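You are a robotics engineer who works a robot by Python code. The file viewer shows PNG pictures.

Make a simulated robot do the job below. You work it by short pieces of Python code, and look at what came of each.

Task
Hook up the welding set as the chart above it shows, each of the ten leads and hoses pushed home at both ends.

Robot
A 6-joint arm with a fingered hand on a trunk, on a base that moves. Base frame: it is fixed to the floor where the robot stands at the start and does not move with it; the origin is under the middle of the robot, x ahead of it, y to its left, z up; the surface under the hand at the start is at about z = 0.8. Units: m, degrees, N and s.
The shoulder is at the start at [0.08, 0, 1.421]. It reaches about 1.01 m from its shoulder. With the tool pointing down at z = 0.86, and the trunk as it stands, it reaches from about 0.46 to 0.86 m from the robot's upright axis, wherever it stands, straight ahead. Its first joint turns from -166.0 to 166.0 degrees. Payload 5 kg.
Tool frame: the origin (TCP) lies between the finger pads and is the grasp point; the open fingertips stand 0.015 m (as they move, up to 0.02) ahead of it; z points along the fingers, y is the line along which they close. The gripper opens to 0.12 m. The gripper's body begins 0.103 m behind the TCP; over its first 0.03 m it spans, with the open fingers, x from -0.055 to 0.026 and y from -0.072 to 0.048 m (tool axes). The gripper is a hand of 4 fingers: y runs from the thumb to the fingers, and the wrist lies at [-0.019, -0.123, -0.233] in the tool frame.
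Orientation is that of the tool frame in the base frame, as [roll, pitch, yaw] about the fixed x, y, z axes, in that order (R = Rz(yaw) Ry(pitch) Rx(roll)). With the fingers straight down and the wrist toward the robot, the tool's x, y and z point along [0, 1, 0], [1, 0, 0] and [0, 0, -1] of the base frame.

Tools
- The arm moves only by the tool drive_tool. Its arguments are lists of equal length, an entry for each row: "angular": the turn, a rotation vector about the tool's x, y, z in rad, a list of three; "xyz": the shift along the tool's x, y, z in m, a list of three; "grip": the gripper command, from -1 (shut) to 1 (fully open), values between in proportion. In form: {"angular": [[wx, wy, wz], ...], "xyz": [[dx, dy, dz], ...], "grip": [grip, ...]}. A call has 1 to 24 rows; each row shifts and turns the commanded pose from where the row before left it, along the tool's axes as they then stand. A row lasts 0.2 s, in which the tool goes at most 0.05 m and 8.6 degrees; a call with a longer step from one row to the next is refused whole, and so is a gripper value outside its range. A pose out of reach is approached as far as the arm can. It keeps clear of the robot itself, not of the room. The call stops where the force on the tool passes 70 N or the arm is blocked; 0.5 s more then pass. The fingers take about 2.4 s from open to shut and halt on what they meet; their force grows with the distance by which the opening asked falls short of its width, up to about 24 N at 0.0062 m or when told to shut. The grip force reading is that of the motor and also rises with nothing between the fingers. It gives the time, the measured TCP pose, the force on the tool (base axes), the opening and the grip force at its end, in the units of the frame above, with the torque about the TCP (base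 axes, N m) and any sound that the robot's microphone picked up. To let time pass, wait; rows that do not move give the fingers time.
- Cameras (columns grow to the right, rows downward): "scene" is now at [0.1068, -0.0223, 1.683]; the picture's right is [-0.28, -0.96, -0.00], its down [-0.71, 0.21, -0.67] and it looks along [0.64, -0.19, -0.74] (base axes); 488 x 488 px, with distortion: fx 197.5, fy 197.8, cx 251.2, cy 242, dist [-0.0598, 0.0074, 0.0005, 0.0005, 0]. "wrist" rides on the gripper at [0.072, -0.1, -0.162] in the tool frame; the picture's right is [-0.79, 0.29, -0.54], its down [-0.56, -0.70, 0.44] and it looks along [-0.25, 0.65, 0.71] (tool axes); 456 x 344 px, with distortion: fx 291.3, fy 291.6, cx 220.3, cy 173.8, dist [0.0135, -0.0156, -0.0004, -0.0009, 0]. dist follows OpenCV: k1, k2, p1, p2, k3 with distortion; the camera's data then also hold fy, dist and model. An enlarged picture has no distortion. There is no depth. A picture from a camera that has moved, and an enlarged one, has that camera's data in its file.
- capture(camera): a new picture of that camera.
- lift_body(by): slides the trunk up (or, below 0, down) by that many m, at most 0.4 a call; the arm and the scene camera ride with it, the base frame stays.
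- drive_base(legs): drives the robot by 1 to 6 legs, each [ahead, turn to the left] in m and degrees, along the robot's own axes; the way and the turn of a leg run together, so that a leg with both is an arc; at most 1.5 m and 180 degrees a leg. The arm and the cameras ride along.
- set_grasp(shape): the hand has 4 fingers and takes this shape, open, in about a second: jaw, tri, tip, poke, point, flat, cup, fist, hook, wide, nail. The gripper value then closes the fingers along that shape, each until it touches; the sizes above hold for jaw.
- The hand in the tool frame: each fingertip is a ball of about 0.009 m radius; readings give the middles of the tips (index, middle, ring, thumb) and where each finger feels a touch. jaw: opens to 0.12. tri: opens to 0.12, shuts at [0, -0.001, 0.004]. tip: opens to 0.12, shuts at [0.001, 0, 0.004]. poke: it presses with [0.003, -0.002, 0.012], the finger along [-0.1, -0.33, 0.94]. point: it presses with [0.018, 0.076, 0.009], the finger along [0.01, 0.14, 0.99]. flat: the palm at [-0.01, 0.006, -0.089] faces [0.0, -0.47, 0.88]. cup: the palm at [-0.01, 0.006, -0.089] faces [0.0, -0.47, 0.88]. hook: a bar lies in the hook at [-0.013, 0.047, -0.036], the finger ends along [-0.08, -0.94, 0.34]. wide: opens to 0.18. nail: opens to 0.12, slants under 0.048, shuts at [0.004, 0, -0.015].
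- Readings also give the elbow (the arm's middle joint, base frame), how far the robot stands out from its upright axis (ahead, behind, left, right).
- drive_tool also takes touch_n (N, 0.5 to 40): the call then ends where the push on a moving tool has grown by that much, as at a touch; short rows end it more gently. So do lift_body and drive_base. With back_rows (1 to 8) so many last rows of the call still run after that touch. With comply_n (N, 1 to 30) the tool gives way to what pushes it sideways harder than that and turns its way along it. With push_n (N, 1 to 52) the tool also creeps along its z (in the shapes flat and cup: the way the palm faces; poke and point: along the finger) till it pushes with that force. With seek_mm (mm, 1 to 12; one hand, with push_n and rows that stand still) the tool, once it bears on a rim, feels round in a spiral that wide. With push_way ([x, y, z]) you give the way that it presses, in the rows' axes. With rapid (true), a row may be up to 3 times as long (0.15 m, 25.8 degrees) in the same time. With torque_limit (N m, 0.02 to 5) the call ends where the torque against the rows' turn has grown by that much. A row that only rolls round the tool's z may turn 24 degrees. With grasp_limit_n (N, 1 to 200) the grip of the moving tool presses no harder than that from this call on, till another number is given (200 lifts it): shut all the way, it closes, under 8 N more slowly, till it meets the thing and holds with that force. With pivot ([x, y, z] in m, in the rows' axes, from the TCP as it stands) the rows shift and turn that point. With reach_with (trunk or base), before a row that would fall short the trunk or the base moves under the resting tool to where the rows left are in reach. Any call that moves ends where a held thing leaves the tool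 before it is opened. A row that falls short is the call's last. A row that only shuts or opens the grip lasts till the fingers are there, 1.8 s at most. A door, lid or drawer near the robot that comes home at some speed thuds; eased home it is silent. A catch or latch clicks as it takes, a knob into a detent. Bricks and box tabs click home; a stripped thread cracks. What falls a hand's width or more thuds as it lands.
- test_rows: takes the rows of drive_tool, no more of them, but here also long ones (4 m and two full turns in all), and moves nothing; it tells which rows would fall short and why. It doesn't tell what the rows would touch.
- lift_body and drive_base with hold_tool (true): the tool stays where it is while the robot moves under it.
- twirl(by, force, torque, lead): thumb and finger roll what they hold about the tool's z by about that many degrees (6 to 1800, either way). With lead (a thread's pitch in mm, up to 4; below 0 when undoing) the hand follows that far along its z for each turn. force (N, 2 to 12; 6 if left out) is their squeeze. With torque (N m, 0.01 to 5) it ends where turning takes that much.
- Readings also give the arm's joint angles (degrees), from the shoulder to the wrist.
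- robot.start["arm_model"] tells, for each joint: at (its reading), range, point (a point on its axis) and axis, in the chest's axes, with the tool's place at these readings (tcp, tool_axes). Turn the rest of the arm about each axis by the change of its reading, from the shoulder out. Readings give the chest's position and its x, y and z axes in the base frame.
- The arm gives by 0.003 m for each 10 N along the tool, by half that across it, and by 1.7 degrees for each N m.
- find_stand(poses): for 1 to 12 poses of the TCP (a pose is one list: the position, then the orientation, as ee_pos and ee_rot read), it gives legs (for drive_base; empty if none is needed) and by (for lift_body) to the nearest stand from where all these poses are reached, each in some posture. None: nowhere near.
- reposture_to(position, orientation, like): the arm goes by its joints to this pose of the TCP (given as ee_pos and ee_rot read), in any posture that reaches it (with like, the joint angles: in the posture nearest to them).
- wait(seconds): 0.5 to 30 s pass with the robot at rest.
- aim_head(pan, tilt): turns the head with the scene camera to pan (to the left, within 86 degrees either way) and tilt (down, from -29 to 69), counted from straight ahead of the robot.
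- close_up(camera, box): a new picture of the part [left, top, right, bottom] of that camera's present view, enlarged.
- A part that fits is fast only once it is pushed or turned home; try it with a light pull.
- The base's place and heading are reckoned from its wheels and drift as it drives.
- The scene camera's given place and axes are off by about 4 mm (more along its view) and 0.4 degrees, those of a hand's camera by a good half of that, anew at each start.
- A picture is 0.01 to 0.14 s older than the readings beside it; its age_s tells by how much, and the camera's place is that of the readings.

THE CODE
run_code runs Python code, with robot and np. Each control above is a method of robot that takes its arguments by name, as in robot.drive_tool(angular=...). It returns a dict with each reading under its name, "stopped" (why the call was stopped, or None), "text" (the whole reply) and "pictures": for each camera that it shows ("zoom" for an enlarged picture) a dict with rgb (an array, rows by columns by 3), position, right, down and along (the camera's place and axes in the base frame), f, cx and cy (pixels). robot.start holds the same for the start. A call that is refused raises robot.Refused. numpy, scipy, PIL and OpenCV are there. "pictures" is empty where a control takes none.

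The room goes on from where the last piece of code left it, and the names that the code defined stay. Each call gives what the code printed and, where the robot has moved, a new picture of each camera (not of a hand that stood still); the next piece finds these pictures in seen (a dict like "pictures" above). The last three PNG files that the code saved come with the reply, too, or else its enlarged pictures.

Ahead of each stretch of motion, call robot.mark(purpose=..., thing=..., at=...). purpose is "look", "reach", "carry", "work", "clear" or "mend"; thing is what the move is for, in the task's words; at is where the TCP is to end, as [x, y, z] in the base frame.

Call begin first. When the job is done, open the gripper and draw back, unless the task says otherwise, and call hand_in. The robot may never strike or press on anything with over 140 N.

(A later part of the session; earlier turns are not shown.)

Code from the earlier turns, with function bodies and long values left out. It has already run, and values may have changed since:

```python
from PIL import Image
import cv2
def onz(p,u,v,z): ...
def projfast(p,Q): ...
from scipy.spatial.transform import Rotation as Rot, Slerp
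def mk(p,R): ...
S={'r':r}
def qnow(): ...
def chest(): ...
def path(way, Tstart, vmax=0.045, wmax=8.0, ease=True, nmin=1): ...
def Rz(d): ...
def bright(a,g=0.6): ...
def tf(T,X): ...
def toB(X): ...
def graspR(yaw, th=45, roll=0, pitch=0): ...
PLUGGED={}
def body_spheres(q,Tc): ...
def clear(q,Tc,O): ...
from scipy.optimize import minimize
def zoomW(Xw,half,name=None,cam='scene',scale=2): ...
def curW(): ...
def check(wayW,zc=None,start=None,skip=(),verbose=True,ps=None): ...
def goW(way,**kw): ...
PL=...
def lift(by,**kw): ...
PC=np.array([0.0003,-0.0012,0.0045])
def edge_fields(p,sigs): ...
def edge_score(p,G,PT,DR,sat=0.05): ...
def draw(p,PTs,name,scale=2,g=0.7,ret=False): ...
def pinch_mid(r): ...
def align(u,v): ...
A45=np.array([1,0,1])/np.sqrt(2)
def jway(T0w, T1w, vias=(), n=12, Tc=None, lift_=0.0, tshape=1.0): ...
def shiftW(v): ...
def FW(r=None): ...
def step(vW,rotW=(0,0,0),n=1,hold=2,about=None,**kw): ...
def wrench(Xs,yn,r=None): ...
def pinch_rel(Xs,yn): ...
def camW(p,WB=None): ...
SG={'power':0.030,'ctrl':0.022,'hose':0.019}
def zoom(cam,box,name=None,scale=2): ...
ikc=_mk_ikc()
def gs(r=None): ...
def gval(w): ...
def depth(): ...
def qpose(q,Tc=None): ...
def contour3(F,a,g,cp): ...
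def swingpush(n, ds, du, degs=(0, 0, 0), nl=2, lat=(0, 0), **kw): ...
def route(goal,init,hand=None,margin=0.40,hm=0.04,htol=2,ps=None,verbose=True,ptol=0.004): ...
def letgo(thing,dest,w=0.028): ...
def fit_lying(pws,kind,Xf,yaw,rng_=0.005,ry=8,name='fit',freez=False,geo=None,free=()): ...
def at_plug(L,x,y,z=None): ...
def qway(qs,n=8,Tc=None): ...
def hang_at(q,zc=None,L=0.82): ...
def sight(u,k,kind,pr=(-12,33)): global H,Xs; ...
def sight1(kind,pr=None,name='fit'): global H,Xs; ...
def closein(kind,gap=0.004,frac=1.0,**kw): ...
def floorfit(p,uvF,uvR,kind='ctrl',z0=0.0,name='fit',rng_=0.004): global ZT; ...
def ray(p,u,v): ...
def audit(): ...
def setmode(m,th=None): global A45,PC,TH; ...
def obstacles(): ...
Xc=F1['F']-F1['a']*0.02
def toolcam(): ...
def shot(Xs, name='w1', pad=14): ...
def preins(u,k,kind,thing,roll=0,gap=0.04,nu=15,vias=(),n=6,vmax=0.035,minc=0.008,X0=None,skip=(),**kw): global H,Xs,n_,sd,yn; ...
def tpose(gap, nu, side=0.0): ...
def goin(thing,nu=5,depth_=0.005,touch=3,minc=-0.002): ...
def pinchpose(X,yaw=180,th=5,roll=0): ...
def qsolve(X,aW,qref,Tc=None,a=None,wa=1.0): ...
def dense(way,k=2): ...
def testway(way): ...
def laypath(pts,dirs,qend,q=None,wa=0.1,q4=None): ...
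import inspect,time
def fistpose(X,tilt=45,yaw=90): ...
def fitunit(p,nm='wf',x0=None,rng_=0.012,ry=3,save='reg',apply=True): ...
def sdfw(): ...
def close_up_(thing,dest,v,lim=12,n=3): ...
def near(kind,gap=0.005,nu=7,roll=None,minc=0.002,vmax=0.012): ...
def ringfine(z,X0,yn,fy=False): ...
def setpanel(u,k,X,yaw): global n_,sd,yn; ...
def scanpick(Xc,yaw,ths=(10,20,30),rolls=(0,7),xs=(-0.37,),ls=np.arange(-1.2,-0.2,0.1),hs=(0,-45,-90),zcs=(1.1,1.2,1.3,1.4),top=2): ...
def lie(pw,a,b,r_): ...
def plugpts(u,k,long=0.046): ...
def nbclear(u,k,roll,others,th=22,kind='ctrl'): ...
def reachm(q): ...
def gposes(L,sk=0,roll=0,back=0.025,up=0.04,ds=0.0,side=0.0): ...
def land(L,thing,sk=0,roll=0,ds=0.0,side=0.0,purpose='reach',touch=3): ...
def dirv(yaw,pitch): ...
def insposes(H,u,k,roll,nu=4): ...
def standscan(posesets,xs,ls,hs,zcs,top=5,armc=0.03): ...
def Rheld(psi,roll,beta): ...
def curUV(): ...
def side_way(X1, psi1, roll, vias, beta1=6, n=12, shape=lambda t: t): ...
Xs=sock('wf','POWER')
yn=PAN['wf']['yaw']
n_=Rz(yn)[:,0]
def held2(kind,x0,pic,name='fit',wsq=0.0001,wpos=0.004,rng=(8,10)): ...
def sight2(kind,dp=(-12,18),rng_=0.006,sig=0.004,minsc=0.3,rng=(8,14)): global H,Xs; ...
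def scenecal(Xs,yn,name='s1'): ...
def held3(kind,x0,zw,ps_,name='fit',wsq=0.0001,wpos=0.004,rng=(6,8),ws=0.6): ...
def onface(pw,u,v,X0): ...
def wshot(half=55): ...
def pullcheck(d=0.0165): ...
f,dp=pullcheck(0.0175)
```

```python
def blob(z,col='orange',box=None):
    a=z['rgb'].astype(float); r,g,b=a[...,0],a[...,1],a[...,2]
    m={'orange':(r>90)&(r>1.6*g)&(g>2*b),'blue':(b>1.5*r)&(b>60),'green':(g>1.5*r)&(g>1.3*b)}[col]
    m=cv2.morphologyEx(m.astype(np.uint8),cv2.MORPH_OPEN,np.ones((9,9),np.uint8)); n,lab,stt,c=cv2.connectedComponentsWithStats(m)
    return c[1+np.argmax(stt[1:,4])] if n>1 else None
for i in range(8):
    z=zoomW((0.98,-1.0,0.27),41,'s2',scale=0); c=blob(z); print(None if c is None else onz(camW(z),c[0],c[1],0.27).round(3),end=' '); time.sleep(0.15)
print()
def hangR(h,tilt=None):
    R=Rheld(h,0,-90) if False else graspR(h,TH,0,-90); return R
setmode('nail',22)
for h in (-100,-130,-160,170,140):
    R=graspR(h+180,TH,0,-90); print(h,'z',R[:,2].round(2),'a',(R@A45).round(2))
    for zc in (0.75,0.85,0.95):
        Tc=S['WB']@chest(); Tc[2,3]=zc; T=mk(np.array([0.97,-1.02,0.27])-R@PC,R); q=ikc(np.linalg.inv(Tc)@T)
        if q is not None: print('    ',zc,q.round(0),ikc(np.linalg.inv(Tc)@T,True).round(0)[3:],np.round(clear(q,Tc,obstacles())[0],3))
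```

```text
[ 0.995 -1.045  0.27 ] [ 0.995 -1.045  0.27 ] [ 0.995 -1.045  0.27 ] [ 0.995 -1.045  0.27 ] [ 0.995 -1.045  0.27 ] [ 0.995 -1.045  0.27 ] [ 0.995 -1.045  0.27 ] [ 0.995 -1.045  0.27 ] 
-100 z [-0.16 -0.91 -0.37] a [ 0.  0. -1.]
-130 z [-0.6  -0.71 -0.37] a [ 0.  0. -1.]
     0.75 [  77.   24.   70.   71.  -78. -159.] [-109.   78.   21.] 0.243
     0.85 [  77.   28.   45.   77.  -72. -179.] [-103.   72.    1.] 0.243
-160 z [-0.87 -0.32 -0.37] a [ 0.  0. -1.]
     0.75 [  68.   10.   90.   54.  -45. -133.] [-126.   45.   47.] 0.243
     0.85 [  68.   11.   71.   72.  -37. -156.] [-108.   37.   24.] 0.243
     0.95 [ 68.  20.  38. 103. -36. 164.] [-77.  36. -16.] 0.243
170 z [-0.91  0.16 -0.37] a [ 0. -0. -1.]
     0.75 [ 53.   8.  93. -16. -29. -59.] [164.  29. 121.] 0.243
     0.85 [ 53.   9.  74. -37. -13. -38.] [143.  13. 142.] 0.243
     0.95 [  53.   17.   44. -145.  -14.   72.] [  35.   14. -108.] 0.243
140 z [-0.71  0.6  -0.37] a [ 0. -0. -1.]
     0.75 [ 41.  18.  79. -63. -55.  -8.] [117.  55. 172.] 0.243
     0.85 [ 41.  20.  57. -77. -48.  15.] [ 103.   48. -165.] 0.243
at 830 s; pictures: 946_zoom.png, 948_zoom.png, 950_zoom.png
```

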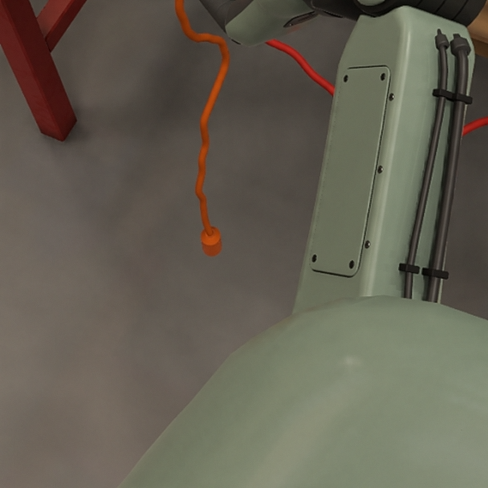

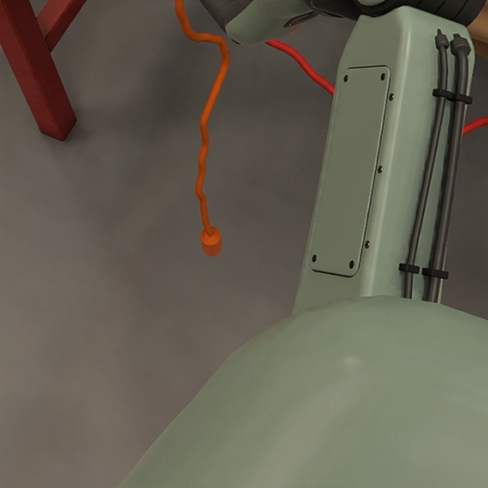

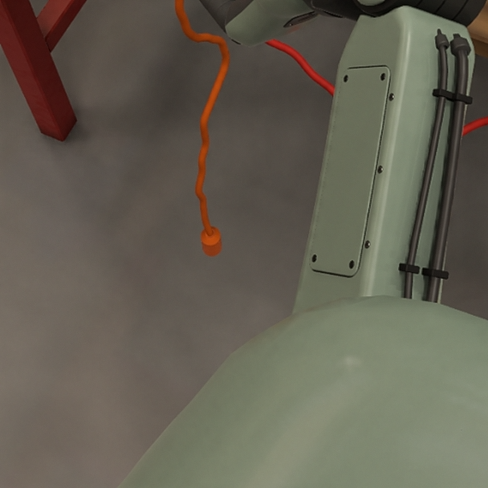

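```python
Xh=np.array([0.995,-1.04,0.28]); Tc0=S['WB']@chest(); print(qnow().round(0))
for h in (-150,-160,-170,180):
    R=graspR(h+180,TH,0,-90); hv=Rz(h)[:,0]
    for zc in (0.90,0.93,0.96,0.99):
        Tc=Tc0.copy(); Tc[2,3]=zc; qs=[ikc(np.linalg.inv(Tc)@mk(Xh-hv*b+[0,0,u]-R@PC,R)) for b,u in ((0,0),(0.05,0.0),(0.12,0.0))]
        if all(q is not None for q in qs): print(h,zc,[q.round(0).astype(int).tolist() for q in qs],round(reachm(qs[0])*1000))
```

```text
[ 77.  13.  97.  41. -84. 147.]
-150 0.9 [[68, 15, 59, 82, -45, -173], [69, 7, 70, 79, -47, -169], [71, -4, 82, 77, -49, -167]] 61
-150 0.93 [[68, 18, 49, 88, -45, 178], [69, 9, 62, 84, -46, -177], [71, -2, 74, 82, -48, -174]] 39
-150 0.96 [[68, 22, 35, 97, -45, 165], [69, 12, 52, 91, -46, 173], [71, 0, 66, 87, -48, 178]] 15
-160 0.9 [[64, 11, 64, 81, -32, -167], [63, 3, 74, 77, -32, -163], [62, -7, 85, 76, -31, -160]] 76
-160 0.93 [[64, 13, 55, 91, -32, -179], [63, 5, 66, 87, -31, -174], [62, -5, 78, 85, -30, -171]] 53
-160 0.96 [[64, 17, 44, 103, -33, 167], [63, 8, 57, 98, -31, 174], [62, -3, 70, 95, -30, 178]] 29
-160 0.99 [[64, 24, 25, 119, -37, 147], [63, 12, 46, 109, -33, 160], [62, 0, 61, 106, -31, 165]] 5
-170 0.9 [[59, 9, 67, 77, -18, -159], [56, 2, 76, 70, -16, -151], [51, -7, 85, 61, -12, -140]] 84
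-170 0.93 [[59, 11, 58, 97, -18, -179], [56, 4, 68, 91, -15, -172], [51, -6, 78, 88, -10, -167]] 61
-170 0.96 [[59, 14, 48, 117, -20, 159], [56, 6, 59, 113, -16, 165], [51, -3, 70, 117, -11, 163]] 37
-170 0.99 [[59, 20, 33, 136, -26, 139], [56, 10, 48, 132, -20, 145], [51, -1, 61, 138, -15, 141]] 12
180 0.9 [[54, 8, 67, 40, -4, -117], [49, 2, 75, -16, -5, -59], [41, -5, 83, -58, -11, -16]] 86
180 0.93 [[54, 11, 59, 135, -4, 148], [49, 4, 67, -125, -2, 49], [41, -3, 76, -88, -9, 15]] 62
180 0.96 [[54, 14, 49, 164, -10, 118], [49, 7, 58, -169, -7, 93], [41, -1, 68, -121, -11, 48]] 38
180 0.99 [[54, 19, 34, 172, -20, 111], [49, 11, 47, -174, -15, 99], [41, 2, 58, -143, -15, 70]] 14
at 830 s; pictures: none, as the robot has not moved
```

```python
hh=-168; zlow=0.975; R=graspR(hh+180,TH,0,-90); hv=Rz(hh)[:,0]; dz=S['r']['chest position'][2]-zlow
TA=mk(Xh-hv*0.115+[0,0,0.03+dz]-R@PC,R); c0=curW()[:3,3]
way=jway(curW(),TA,[c0+[0.16,-0.02,0.02],TA[:3,3]+[0.04,0,0.1]],n=10); ck=check(way); Ci=np.linalg.inv(S['WB']@chest()); print([ikc(Ci@T).round(0).astype(int).tolist() for T in way]); ok=testway(way)
```

```text
joint margin -7 [  54.   -4.   74.   98.  -15. -179.] clear 0.083 ('plug wf POWER', 'idx') max step 8 end q [  54.   -4.   74.   98.  -15. -179.]
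[[80, 8, 98, 48, -80, 111], [81, 6, 95, 56, -76, 76], [81, 5, 92, 62, -71, 42], [80, 3, 90, 68, -66, 10], [78, 1, 89, 72, -61, -21], [75, -1, 89, 76, -54, -51], [71, -4, 88, 79, -46, -81], [66, -6, 86, 83, -36, -111], [60, -6, 81, 88, -25, -143], [54, -4, 74, 98, -15, -179]]
every row is in reach
at 830 s; pictures: scene, wrist
```

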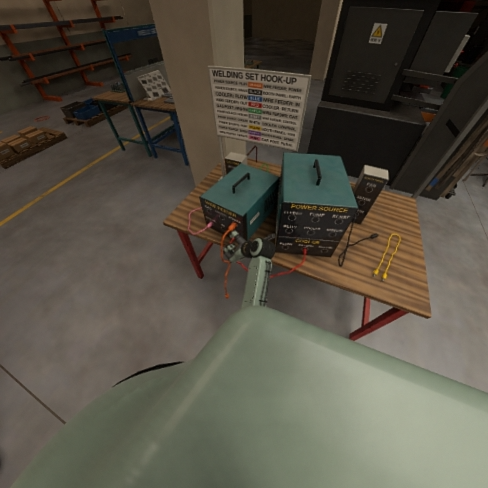

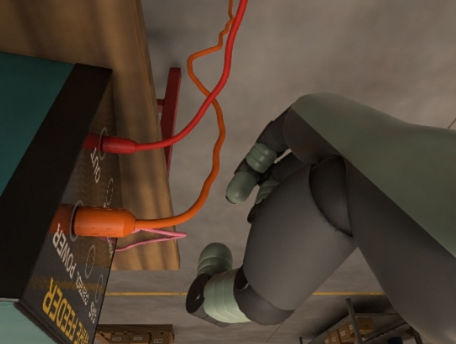

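```python
qA=np.array([58,0,64,112,-22,155.]); TA=qpose(qA); print(tf(TA,PC)-[0,0,dz],TA[:3,:3]@A45,TA[:3,2])
way=jway(curW(),TA,[c0+[0.16,-0.02,0.02],TA[:3,3]+[0.04,0,0.1]],n=10); ck=check(way); print([ikc(Ci@T).round(0).astype(int).tolist() for T in way]); ok=testway(way)
red=np.array([[0.93,-1.0,0.85],[0.99,-0.96,0.79],[1.04,-0.88,0.74],[1.08,-0.83,0.70],[1.02,-0.72,0.76],[0.95,-0.62,0.82]])
def cordclear(way,pts,dz=0):
    Tc=S['WB']@chest(); Ci=np.linalg.inv(Tc); m=9
    for T in path(way,curW(),0.02,5):
        X,Rr=body_spheres(ikc(Ci@T),Tc); m=min(m,(np.linalg.norm(X[:,None]-[0,0,dz]-pts[None],axis=2)-Rr[:,None]).min())
    return round(m,3)
print('red',cordclear(way,red),[ (np.linalg.norm(body_spheres(qA,S['WB']@chest())[0][:,None]-[0,0,d]-red[None],axis=2)).min().round(2) for d in (0,0.1,0.2,0.3,0.45)])
```

```text
[ 1.0847 -1.0084  0.2902] [-0.1319  0.0704 -0.9888] [-0.9318 -0.2406 -0.2717]
joint margin 17 [ 58.  -0.  64. 112. -22. 155.] clear 0.090 ('plug wf POWER', 'idx') max step 4 end q [ 58.  -0.  64. 112. -22. 155.]
[[78, 7, 101, 48, -81, 149], [78, 2, 102, 56, -76, 149], [77, -2, 100, 63, -71, 149], [76, -5, 96, 71, -65, 148], [74, -6, 91, 78, -58, 147], [71, -7, 86, 86, -51, 146], [67, -6, 79, 95, -44, 146], [64, -5, 74, 103, -37, 147], [61, -3, 68, 109, -30, 149], [58, 0, 64, 112, -22, 155]]
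every row is in reach
red 0.09 [np.float64(0.1), np.float64(0.13), np.float64(0.17), np.float64(0.23), np.float64(0.35)]
at 830 s; pictures: scene, wrist
```

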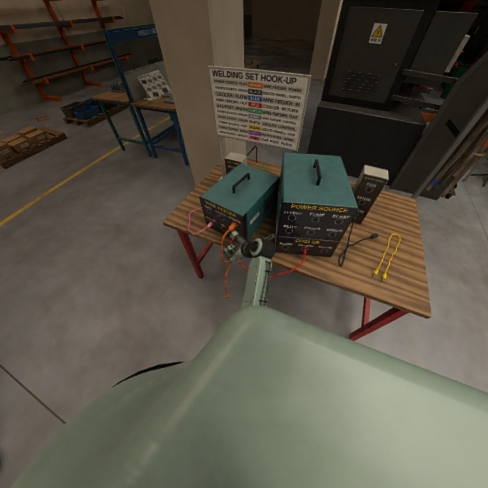

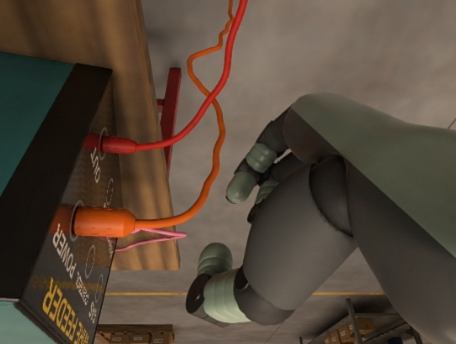

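```python
obs1=(camW(z),c)
robot.mark(purpose='reach',thing='orange lead (hanging end)',at=toB(Xh).tolist())
r=goW(way,grip=gval(0.04),quiet=True); print(r['stopped'],qnow().round(0))
lift(-0.33); print(S['r']['stands out'],S['r']['elbow'])
T=shiftW([0,0,-0.02]); 
for T in (qpose([58,-5,50,112,-22,155]),qpose([58,-10,40,112,-22,155])):
    print(tf(T,np.array([-0.019,-0.123,-0.233])).round(2)); testway([T])
```

```text
None [ 58.   0.  64. 112. -22. 155.]
stopped: None | time_s: 837.6 | ee_pos: [1.1646, -0.5874, 0.4142] | chest position: [1.7691, -0.4437, 1.1019]
[0.486, 0.296, 0.338, 0.467] [1.6911, -0.5155, 0.695]
[ 1.34 -0.78  0.43]
every row is in reach
[ 1.44 -0.73  0.38]
would fall short: row 1 (row 1: the arm would meet the robot's body; short by 0.08 m and 7.0 degrees; no clear posture reaches the last pose from here; it does with the base -0.2 m ahead and 0.0 to the left and the trunk moved by -0.15; with reach_with the robot looks for a place from which the rows are in reach)
at 838 s; pictures: scene, wrist
```

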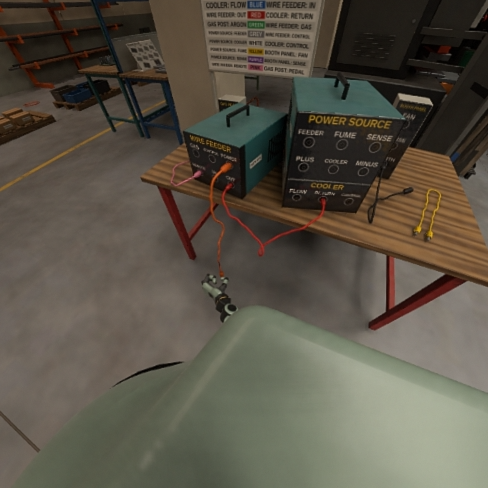

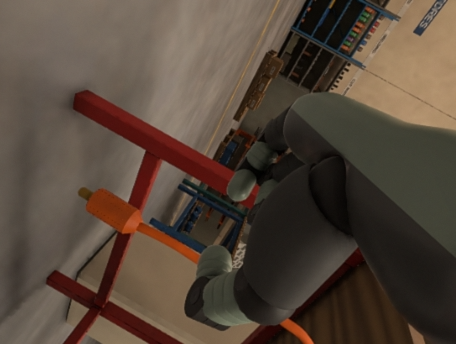

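```python
def fit_free(pws,kind,F0,a0,rng_=0.008,ra=15,name='fit',wts=None,N=1500):
    g=PL[kind]; F0=np.array(F0,float); a0=np.array(a0,float); a0/=np.linalg.norm(a0); e1=np.cross(a0,[1,0.3,0.1]); e1/=np.linalg.norm(e1); e2=np.cross(a0,e1); wts=[1]*len(pws) if wts is None else wts
    GS=[edge_fields(p,[max(1,p['f']/np.linalg.norm(p['position']-F0)*0.0012),max(0.8,p['f']/np.linalg.norm(p['position']-F0)*0.0003)]) for p in pws]
    v=F0-pws[0]['position']; v/=np.linalg.norm(v); b1=np.cross(v,a0); b1/=np.linalg.norm(b1); B=np.c_[b1,np.cross(v,b1),v]
    def pose(x):
        a=a0+e1*np.tan(np.radians(x[3]))+e2*np.tan(np.radians(x[4])); a/=np.linalg.norm(a); return F0+B@x[:3]/1000+(a-a0)*0.012,a
    def cost(x,lv):
        F,a=pose(x); s=0
        for p,G,w in zip(pws,GS,wts):
            PT,DR,W_=contour3(F,a,g,p['position']); s+=w*(edge_score(p,G[lv],PT,DR,0.06)*W_).sum()/W_.sum()
        return -s/sum(wts)
    rs=np.random.default_rng(0); X0=rs.uniform(-1,1,(N,5))*np.r_[[rng_*500]*2,rng_*1000,ra,ra]; X0[0]=0; out=[]
    for x in X0[np.argsort([cost(x,0) for x in X0])[:6]]:
        for lv,st_ in ((0,1),(1,0.4),(1,0.3)):
            r=minimize(cost,x,args=(lv,),method='Nelder-Mead',options=dict(initial_simplex=np.vstack([x,x+np.diag([1,1,3,3,3])*st_]),xatol=.04,fatol=2e-4,maxfev=400)); x=r.x
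        out.append((r.fun,x))
    out.sort(key=lambda t:t[0]); f,x=out[0]; F,a=pose(x); print('free F',F.round(4),'a',a.round(3),'score %.2f'%-f,'others',[(round(float(-o[0]),2),o[1][2:].round(0).tolist()) for o in out[:4]])
    if name:
        ims=[draw(p,[contour3(F,a,g,p['position'])[0]],None,ret=True) for p in pws]; Hh=max(i.shape[0] for i in ims)
        Image.fromarray(np.hstack([np.pad(i,((0,Hh-i.shape[0]),(0,0),(0,0))) for i in ims])).save(name+'.png')
    return dict(F=F,a=a,kind=kind)
zs=zoomW((0.99,-1.04,0.28),41,'s1',scale=0); cs=blob(zs); zw=zoom('wrist',[55,165,170,252],'w1',scale=0); cw=blob(zw); 
def tri2(obs):
    A=np.zeros((3,3)); b=np.zeros(3)
    for p,(u,v) in obs:
        d=ray(p,u,v); d=d/np.linalg.norm(d); M=np.eye(3)-np.outer(d,d); A+=M; b+=M@p['position']
    return np.linalg.solve(A,b)
Xc=tri2([(camW(zs),cs),(camW(zw),cw)]); print(Xc,tri2([obs1,(camW(zw),cw)]))
LH=fit_free([camW(zw)],'power',Xc+[0,0,-0.02],(0,0,-1),rng_=0.01,ra=20)
for w in ((1.25,-0.84,0.40),(1.30,-0.8,0.385)):
    T=curW(); T[:3,3]+=np.array(w)-tf(T,np.array([-0.019,-0.123,-0.233])); print(w,ikc(np.linalg.inv(S['WB']@chest())@T)); testway([T])
```

```text
Traceback (most recent call last):
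  File "code324", line 28, in <module>
    Xc=tri2([(camW(zs),cs),(camW(zw),cw)]); print(Xc,tri2([obs1,(camW(zw),cw)]))
  File "code324", line 26, in tri2
    d=ray(p,u,v); d=d/np.linalg.norm(d); M=np.eye(3)-np.outer(d,d); A+=M; b+=M@p['position']
                                           ~~~~~~~~~^~~~~~~~~~~~~~
ValueError: operands could not be broadcast together with shapes (3,3) (6,6)
at 838 s; pictures: 961_zoom.png, 962_zoom.png
```

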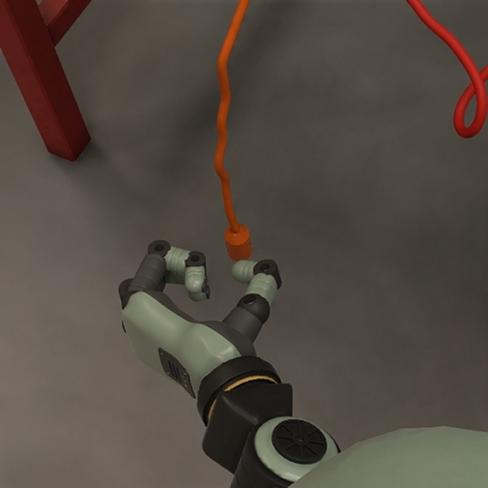

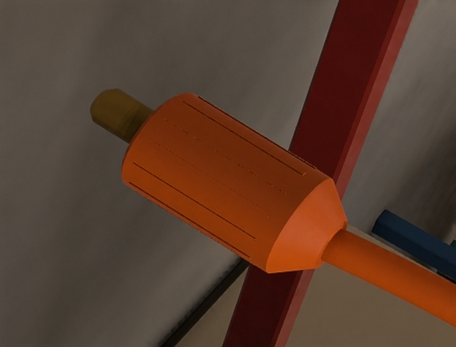

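```python
def tri2(obs):
    A=np.zeros((3,3)); b=np.zeros(3)
    for p,(u,v) in obs:
        d=np.array(ray(p,u,v)[1]); d=d/np.linalg.norm(d); M=np.eye(3)-np.outer(d,d); A+=M; b+=M@p['position']
    return np.linalg.solve(A,b)
cw=(228,180)
Xc=tri2([(camW(zs),cs),(camW(zw),cw)]); print(Xc,tri2([obs1,(camW(zw),cw)]))
LH=fit_free([camW(zw)],'power',Xc+[0,0,-0.02],(0,0,-1),rng_=0.014,ra=20)
for w in ((1.25,-0.84,0.40),(1.30,-0.8,0.385)):
    T=curW(); T[:3,3]+=np.array(w)-tf(T,np.array([-0.019,-0.123,-0.233])); print(w,ikc(np.linalg.inv(S['WB']@chest())@T)); testway([T])
```

```text
[ 1.014  -1.0293  0.3301] [ 1.0148 -1.0287  0.3303]
free F [ 1.0107 -1.0338  0.3097] a [ 0.01  -0.037 -0.999] score 0.83 others [(0.83, [5.0, 2.0, 0.0]), (0.83, [5.0, 2.0, 0.0]), (0.83, [5.0, 2.0, 0.0]), (0.83, [5.0, 2.0, 0.0])]
(1.25, -0.84, 0.4) None
would fall short: row 1 (row 1: the arm is stretched; short by 0.022 m and 0.0 degrees; the last pose is in reach with the trunk moved by -0.1 m; with reach_with the robot looks for a place from which the rows are in reach)
(1.3, -0.8, 0.385) None
would fall short: row 1 (row 1: the arm is stretched; short by 0.014 m and 0.0 degrees; the last pose is in reach with the trunk moved by -0.1 m; with reach_with the robot looks for a place from which the rows are in reach)
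at 838 s; pictures: scene, wrist, fit.png
```

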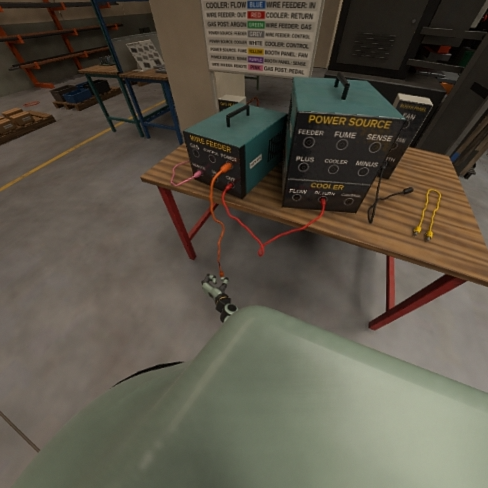

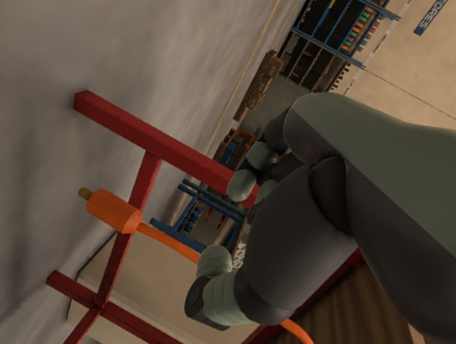

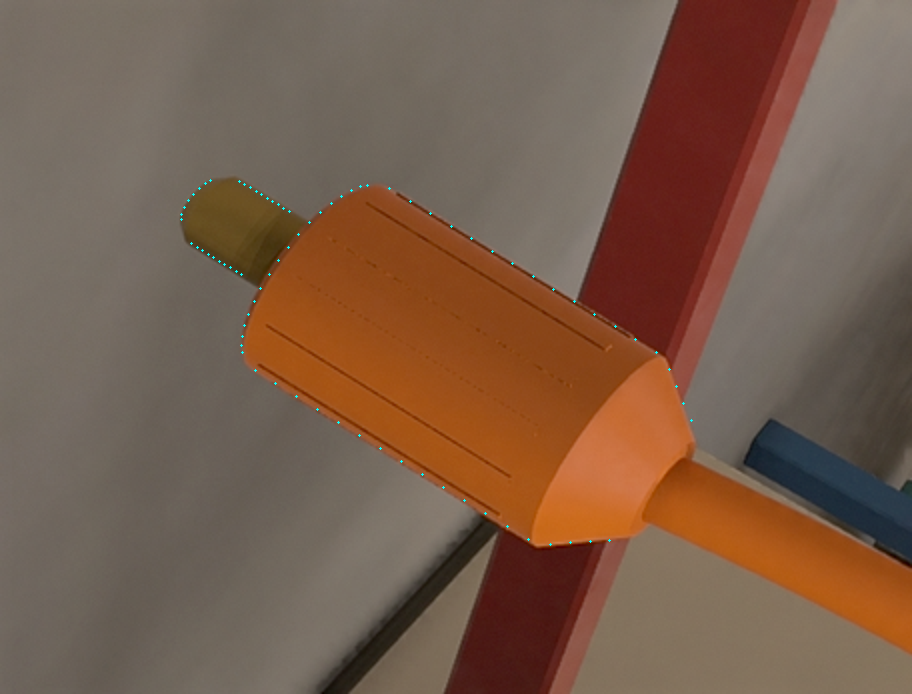

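```python
setmode('nail',18)
def hangpose(LH,h,back=0.0,ds=0.0,deep=0.001,side=0.0):
    R=align(np.array([0,0,-1.]),LH['a'])@graspR(h+180,TH,0,-90); U=R@np.array([A45[2],0,-A45[0]])
    return mk(LH['F']-LH['a']*(SG[LH['kind']]+ds)+U*(back-deep)+R[:,1]*side-R@PC,R)
for zc in (1.02,1.04,1.05):
    Tc=S['WB']@chest(); Tc[2,3]=zc
    for h in (-162,-168): print(zc,h,[None if (q:=ikc(np.linalg.inv(Tc)@hangpose(LH,h,b))) is None else (q.round(0).astype(int).tolist(),round(reachm(q)*1000)) for b in (0.035,0)])
```

```text
1.02 -162 [([63, 8, 52, 115, -32, 156], 46), ([63, 15, 43, 118, -34, 152], 27)]
1.02 -168 [([58, 7, 54, 128, -24, 148], 50), ([60, 13, 46, 129, -27, 146], 32)]
1.04 -162 [([63, 11, 44, 123, -35, 148], 29), ([63, 19, 31, 127, -38, 142], 10)]
1.04 -168 [([58, 10, 46, 136, -28, 139], 33), ([60, 17, 35, 138, -31, 136], 15)]
1.05 -162 [([63, 13, 39, 126, -37, 143], 20), ([63, 24, 20, 133, -42, 134], 2)]
1.05 -168 [([58, 11, 41, 140, -30, 135], 24), ([60, 20, 27, 142, -35, 130], 7)]
at 838 s; pictures: none, as the robot has not moved
```

```python
hh=-165; robot.mark(purpose='reach',thing='orange lead (hanging end)',at=toB(hangpose(LH,hh)[:3,3]).tolist())
lift(1.025-S['r']['chest position'][2])
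T=hangpose(LH,hh,0.03,ds=0.004); ck=check([T,hangpose(LH,hh)])
if testway([T,hangpose(LH,hh)]):
    r=goW([T],vmax=0.02,quiet=True); gs()
    zw=zoomW(LH['F']-LH['a']*0.01,62,'w1',cam='wrist',scale=0); zs=zoomW(LH['F']-LH['a']*0.02,41,'s1',scale=0)
    LH=fit_free([camW(zw)],'power',LH['F'],LH['a'],rng_=0.008,ra=6); print(Rz(0)@np.linalg.inv(curW())[:3,:3]@(LH['F']-LH['a']*0.027-tf(curW(),PC)))
```

```text
stopped: None | time_s: 839.1 | ee_pos: [1.1642, -0.5873, 0.3387] | chest position: [1.7708, -0.4435, 1.0233]
joint margin 17 [ 59.   2.  62. 113. -24. 155.] clear 0.294 ('floor', 'cam') max step 6 end q [ 62.  15.  42. 125. -31. 148.]
every row is in reach
  grip 840.4 0.0416 0.0 [0.0021, 0.0298, -0.0151] [0.0024, -0.0305, -0.0168] None
free F [ 1.0123 -1.0336  0.3102] a [-0.008 -0.044 -0.999] score 0.75 others [(0.75, [-2.0, 0.0, 1.0]), (0.75, [-2.0, 1.0, 2.0]), (0.75, [-2.0, 1.0, 2.0]), (0.75, [-2.0, 1.0, 2.0])]
[-0.004  -0.0008  0.0288]
at 840 s; pictures: scene, wrist, fit.png
```

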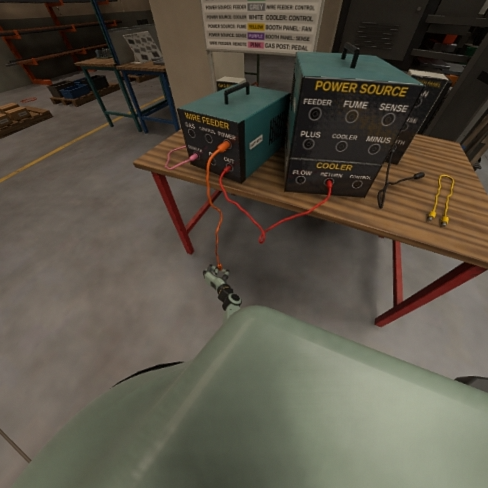

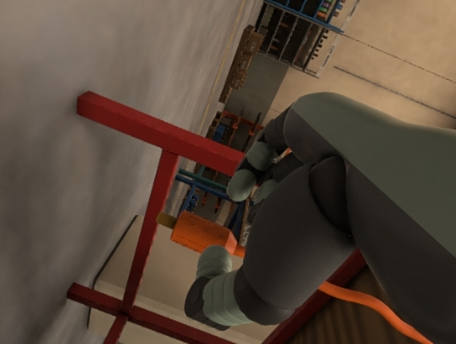

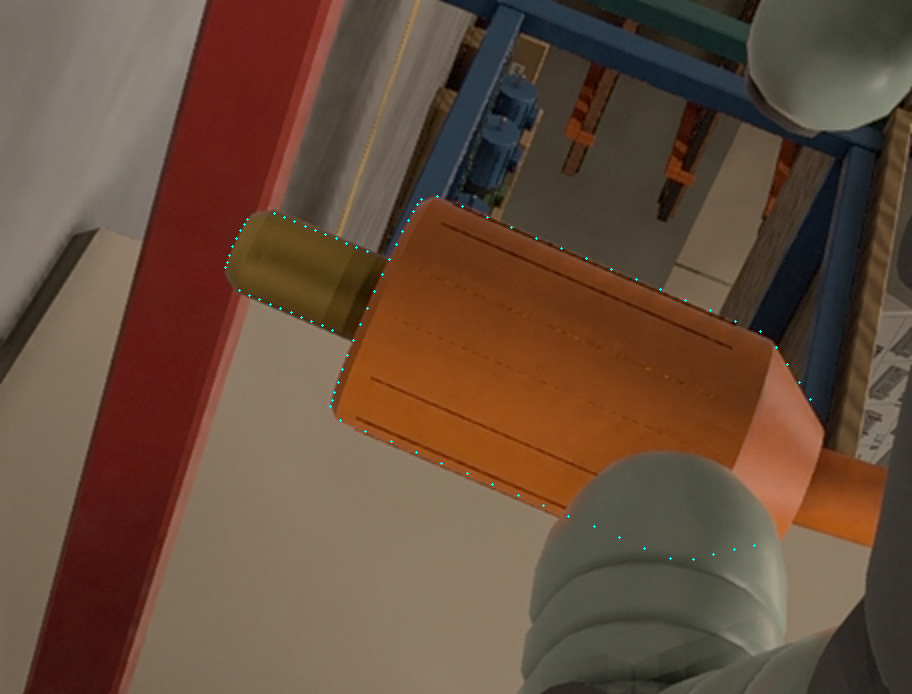

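```python
G=hangpose(LH,hh,0.0,deep=0.001); r=goW([G],vmax=0.012,quiet=True); gs()
z=zoom('wrist',[150,160,290,266],'w1',scale=0); H=held2('power',np.array([0,0,27,0,0.]),z,wpos=0.0005,wsq=0.0,rng=(5,5))
```

```text
grip 841.7 0.0416 0.0 [0.0021, 0.0298, -0.0151] [0.0024, -0.0305, -0.0168] None
held2 [-1.4 -2.2 24.3  6.7 -5.5] score 0.43 tip [0.0371 0.0058 0.0017] next [(0.41, 3, -1), (0.4, 1, -5), (0.39, 0, -4), (0.39, 0, -4), (0.39, 0, -4)]
at 842 s; pictures: scene, wrist, fit.png
```

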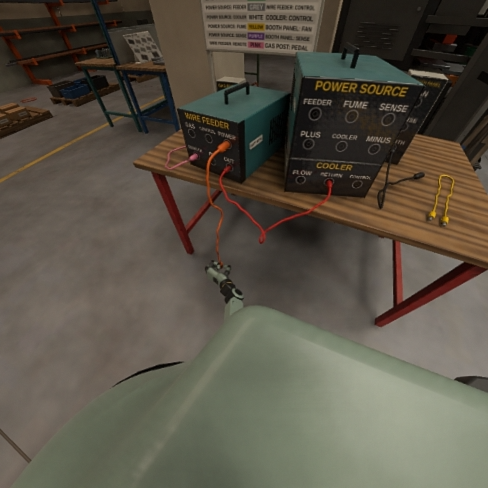

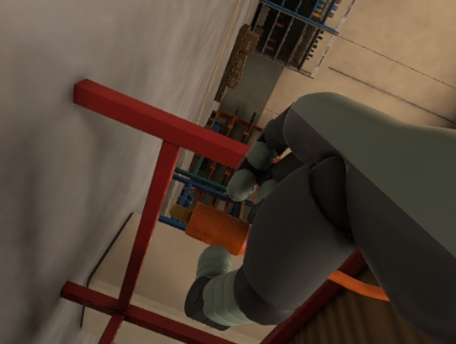

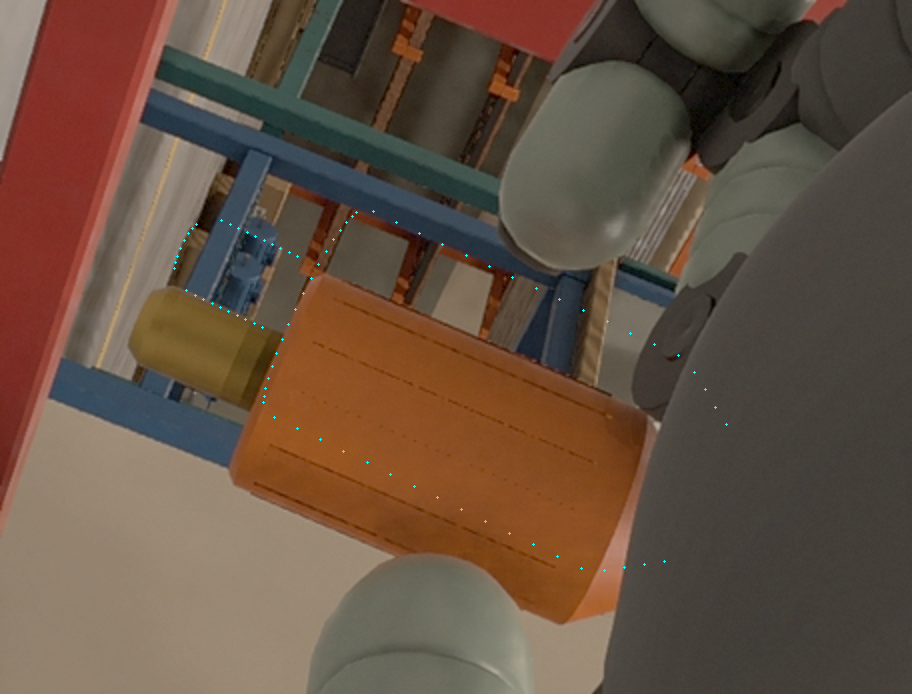

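```python
def intool(LH):
    Ti=np.linalg.inv(curW()); a=Ti[:3,:3]@LH['a']; F=tf(Ti,LH['F']); mid=pinch_mid(S['r']); s=(F-mid)@a; c=F-a*s-mid; U=np.array([A45[2],0,-A45[0]])
    print('axis off pinch: y %.1f up(toward palm) %.1f, behind face %.1f'%(c[1]*1000,c@U*1000,s*1000),'yaw %.1f th_eff %.1f'%(np.degrees(np.arcsin(a[1])),np.degrees(np.arctan2(a[2],a[0])))); return c,s
for i in range(2):
    z=zoom('wrist',[150,170,290,276],'w1',scale=0); LH2=fit_free([camW(z)],'power',LH['F'],LH['a'],rng_=0.016,ra=8,N=2500); intool(LH2)
zs=zoomW(LH['F']-LH['a']*0.02,41,'s1')
```

```text
free F [ 1.0051 -1.0295  0.3126] a [-0.031 -0.073 -0.997] score 0.62 others [(0.62, [1.0, 1.0, 2.0]), (0.62, [3.0, -1.0, -2.0]), (0.62, [4.0, 1.0, 1.0]), (0.62, [4.0, -0.0, -2.0])]
axis off pinch: y -10.0 up(toward palm) -1.8, behind face 23.8 yaw 1.1 th_eff 19.9
free F [ 1.0048 -1.0298  0.3124] a [ 0.016 -0.027 -1.   ] score 0.63 others [(0.63, [3.0, -1.0, -2.0]), (0.63, [1.0, 1.0, 2.0]), (0.63, [1.0, 1.0, 2.0]), (0.63, [4.0, 1.0, 1.0])]
axis off pinch: y -9.0 up(toward palm) -3.6, behind face 24.2 yaw -0.7 th_eff 16.7
at 843 s; pictures: fit.png, s1.png
```

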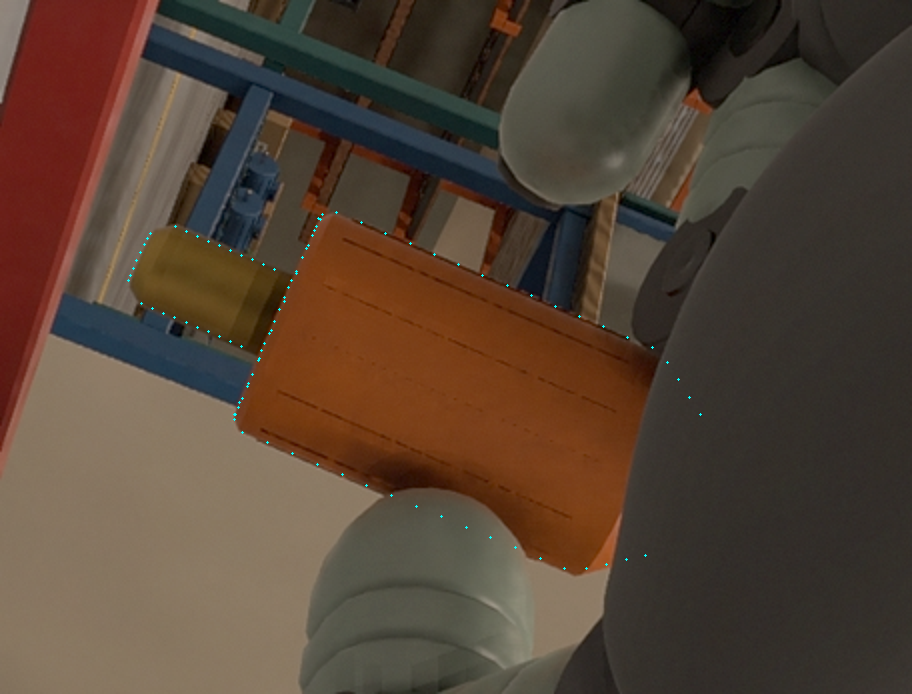

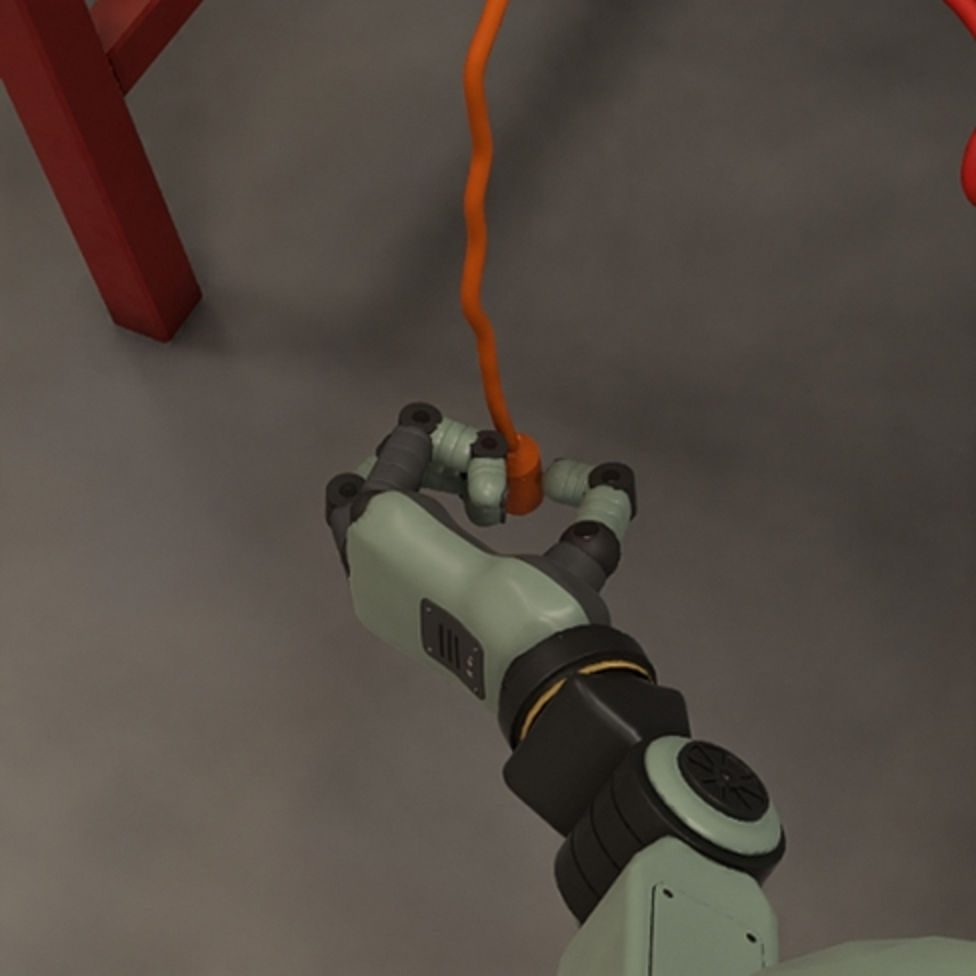

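```python
S['grip']=gval(0.029); R=curW()[:3,:3]
r=robot.drive_tool(angular=[[0,0,0]]*5,xyz=[(R.T@[0,0,0.003]).tolist()]+[[0,0,0]]*4,grip=[S['grip']]*5); S['r']=r; gs()
for i in range(2):
    z=zoom('wrist',[150,165,290,271],'w1',scale=0); LH2=fit_free([camW(z)],'power',LH['F'],LH['a'],rng_=0.012,ra=8,N=2000); intool(LH2)
```

```text
grip 843.9 0.0307 0.0 [0.0039, 0.0246, -0.0148] [0.0027, -0.0243, -0.0166] None
free F [ 1.0036 -1.0377  0.3108] a [ 0.034 -0.018 -0.999] score 0.64 others [(0.64, [9.0, -1.0, -3.0]), (0.64, [11.0, -1.0, -3.0]), (0.64, [10.0, -1.0, -3.0]), (0.56, [10.0, 4.0, 6.0])]
axis off pinch: y -0.9 up(toward palm) -7.1, behind face 26.1 yaw -1.0 th_eff 15.5
free F [ 1.0024 -1.0384  0.3126] a [-0.072 -0.148 -0.986] score 0.56 others [(0.56, [9.0, 5.0, 5.0]), (0.56, [9.0, 5.0, 5.0]), (0.56, [9.0, 5.0, 5.0]), (0.56, [9.0, 5.0, 5.0])]
axis off pinch: y -3.0 up(toward palm) -4.9, behind face 25.0 yaw 4.7 th_eff 23.4
at 844 s; pictures: scene, wrist, fit.png
```

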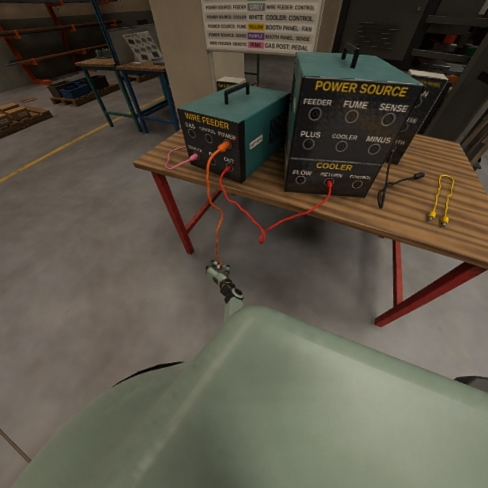

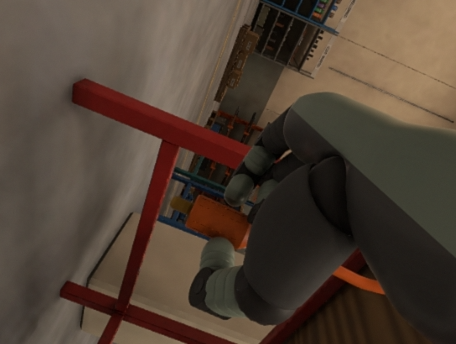

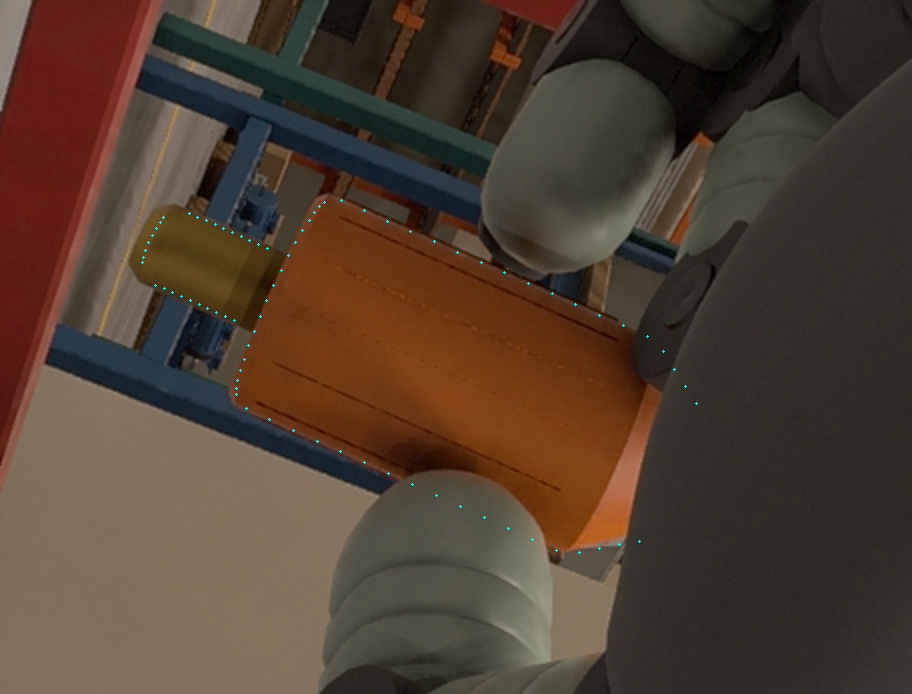

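```python
zs=zoomW(tf(curW(),PC),41,'s1',scale=0); pw=camW(zs); u,v_=projfast(pw,tf(curW(),PC))[0]; K=8
im=np.array(Image.fromarray(bright(zs['rgb'],0.7)).resize((488*K,488*K),Image.BICUBIC)); 
for X in tf(curW(),np.array(S['r']['fingertips'])[[0,3]]).tolist()+[LH['F']-LH['a']*0.027]:
    a,b=projfast(pw,np.array(X))[0]; cv2.drawMarker(im,(int((a+.5)*K),int((b+.5)*K)),(255,0,255),cv2.MARKER_CROSS,16,1)
cu,cv=int((u+.5)*K),int((v_+.5)*K); Image.fromarray(im[cv-400:cv+400,cu-400:cu+400]).save('s1.png')
def segfit(z,kind,F0,a0,col,rng_=0.008,ra=8,name='fit'):
    # as fit_free, but on a picture that shows only how much each pixel has the lead's hue
    a=z['rgb'].astype(float)+4; s=a.sum(2,keepdims=True); c=a/s; d=np.linalg.norm(c-np.array(col)/sum(col),axis=2); m=np.clip(1.5-d/0.07,0,1)
    z2=dict(camW(z)); z2['rgb']=(np.dstack([m,m,m])*160+0.35*z['rgb']).clip(0,255).astype(np.uint8); return fit_free([z2],kind,F0,a0,rng_=rng_,ra=ra,name=name)
z=zoom('wrist',[150,165,290,271],'w1',scale=0); col=z['rgb'][170:190,210:230].reshape(-1,3).mean(0)+4; print(col)
LH2=segfit(z,'power',(LH['F']+LH2['F'])/2,LH['a'],col); intool(LH2)
```

```text
[111.1925  45.5125  13.8   ]
free F [ 0.9983 -1.0429  0.3124] a [-0.07  -0.159 -0.985] score 0.63 others [(0.63, [10.0, 5.0, 5.0]), (0.63, [10.0, 5.0, 5.0]), (0.63, [10.0, 5.0, 5.0]), (0.63, [10.0, 5.0, 5.0])]
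axis off pinch: y -0.1 up(toward palm) -10.0, behind face 26.3 yaw 5.3 th_eff 23.4
at 844 s; pictures: s1.png, fit.png
```

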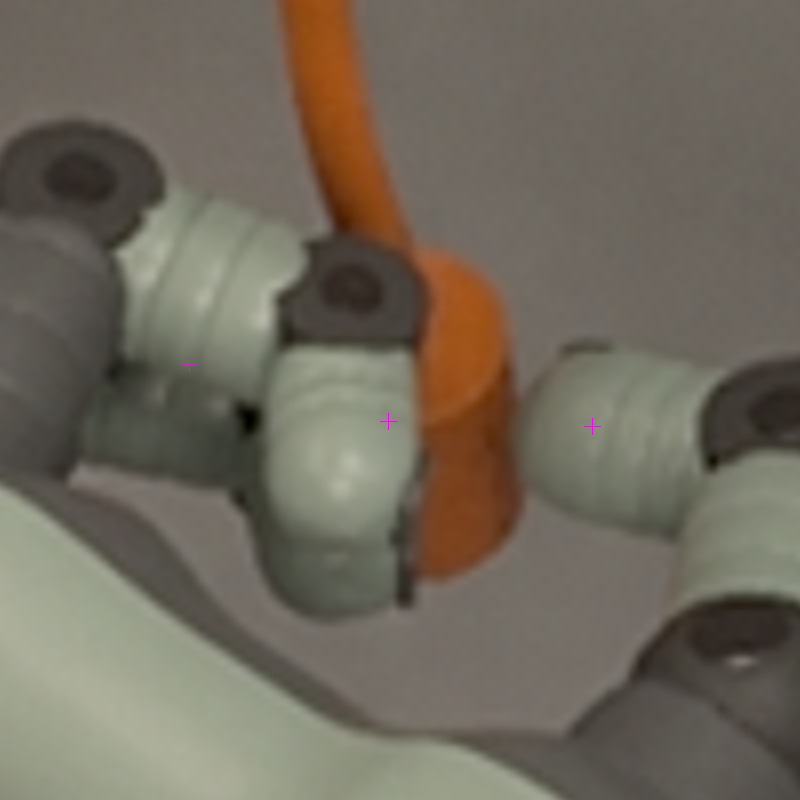

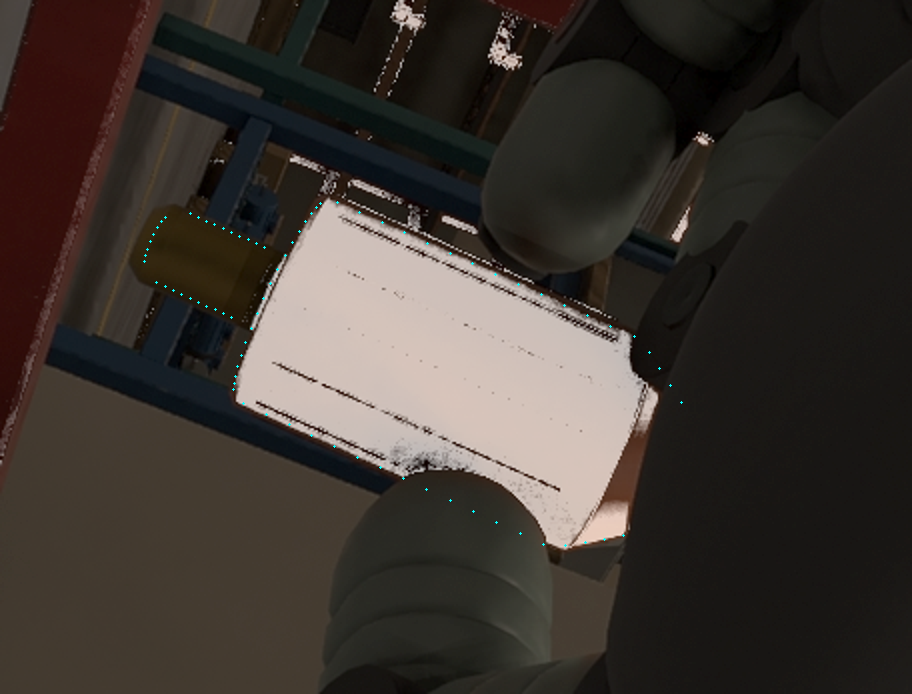

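```python
U=np.array([A45[2],0,-A45[0]]); 
# turning about +y(tool) by a negative angle lessens theta?  check the sign
for sg in (1,-1):
    a=Rot.from_rotvec([0,np.radians(5*sg),0]).inv().apply(A45); print(sg,np.degrees(np.arctan2(a[2],a[0])))
sg=-1 if np.degrees(np.arctan2(*Rot.from_rotvec([0,np.radians(-5),0]).inv().apply(A45)[[2,0]]))<TH else 1
r=robot.drive_tool(angular=[[0,np.radians(5*sg),0]]+[[0,0,0]]*4,xyz=[(-U*0.0008).tolist()]+[[0,0,0]]*4,grip=[S['grip']]*5,pivot=PC.tolist()); S['r']=r
z=zoom('wrist',[150,165,290,271],'w1',scale=0); LH2=fit_free([camW(z)],'power',LH['F'],LH['a'],rng_=0.007,ra=5,N=2000); intool(LH2)
```

```text
1 23.0
-1 13.0
free F [ 1.0072 -1.0339  0.3118] a [-0.005 -0.053 -0.999] score 0.61 others [(0.61, [4.0, 1.0, 0.0]), (0.61, [4.0, 1.0, 0.0]), (0.61, [4.0, 1.0, -0.0]), (0.61, [4.0, 1.0, 0.0])]
axis off pinch: y -3.5 up(toward palm) -2.1, behind face 26.3 yaw 0.3 th_eff 12.9
at 845 s; pictures: scene, wrist, fit.png
```

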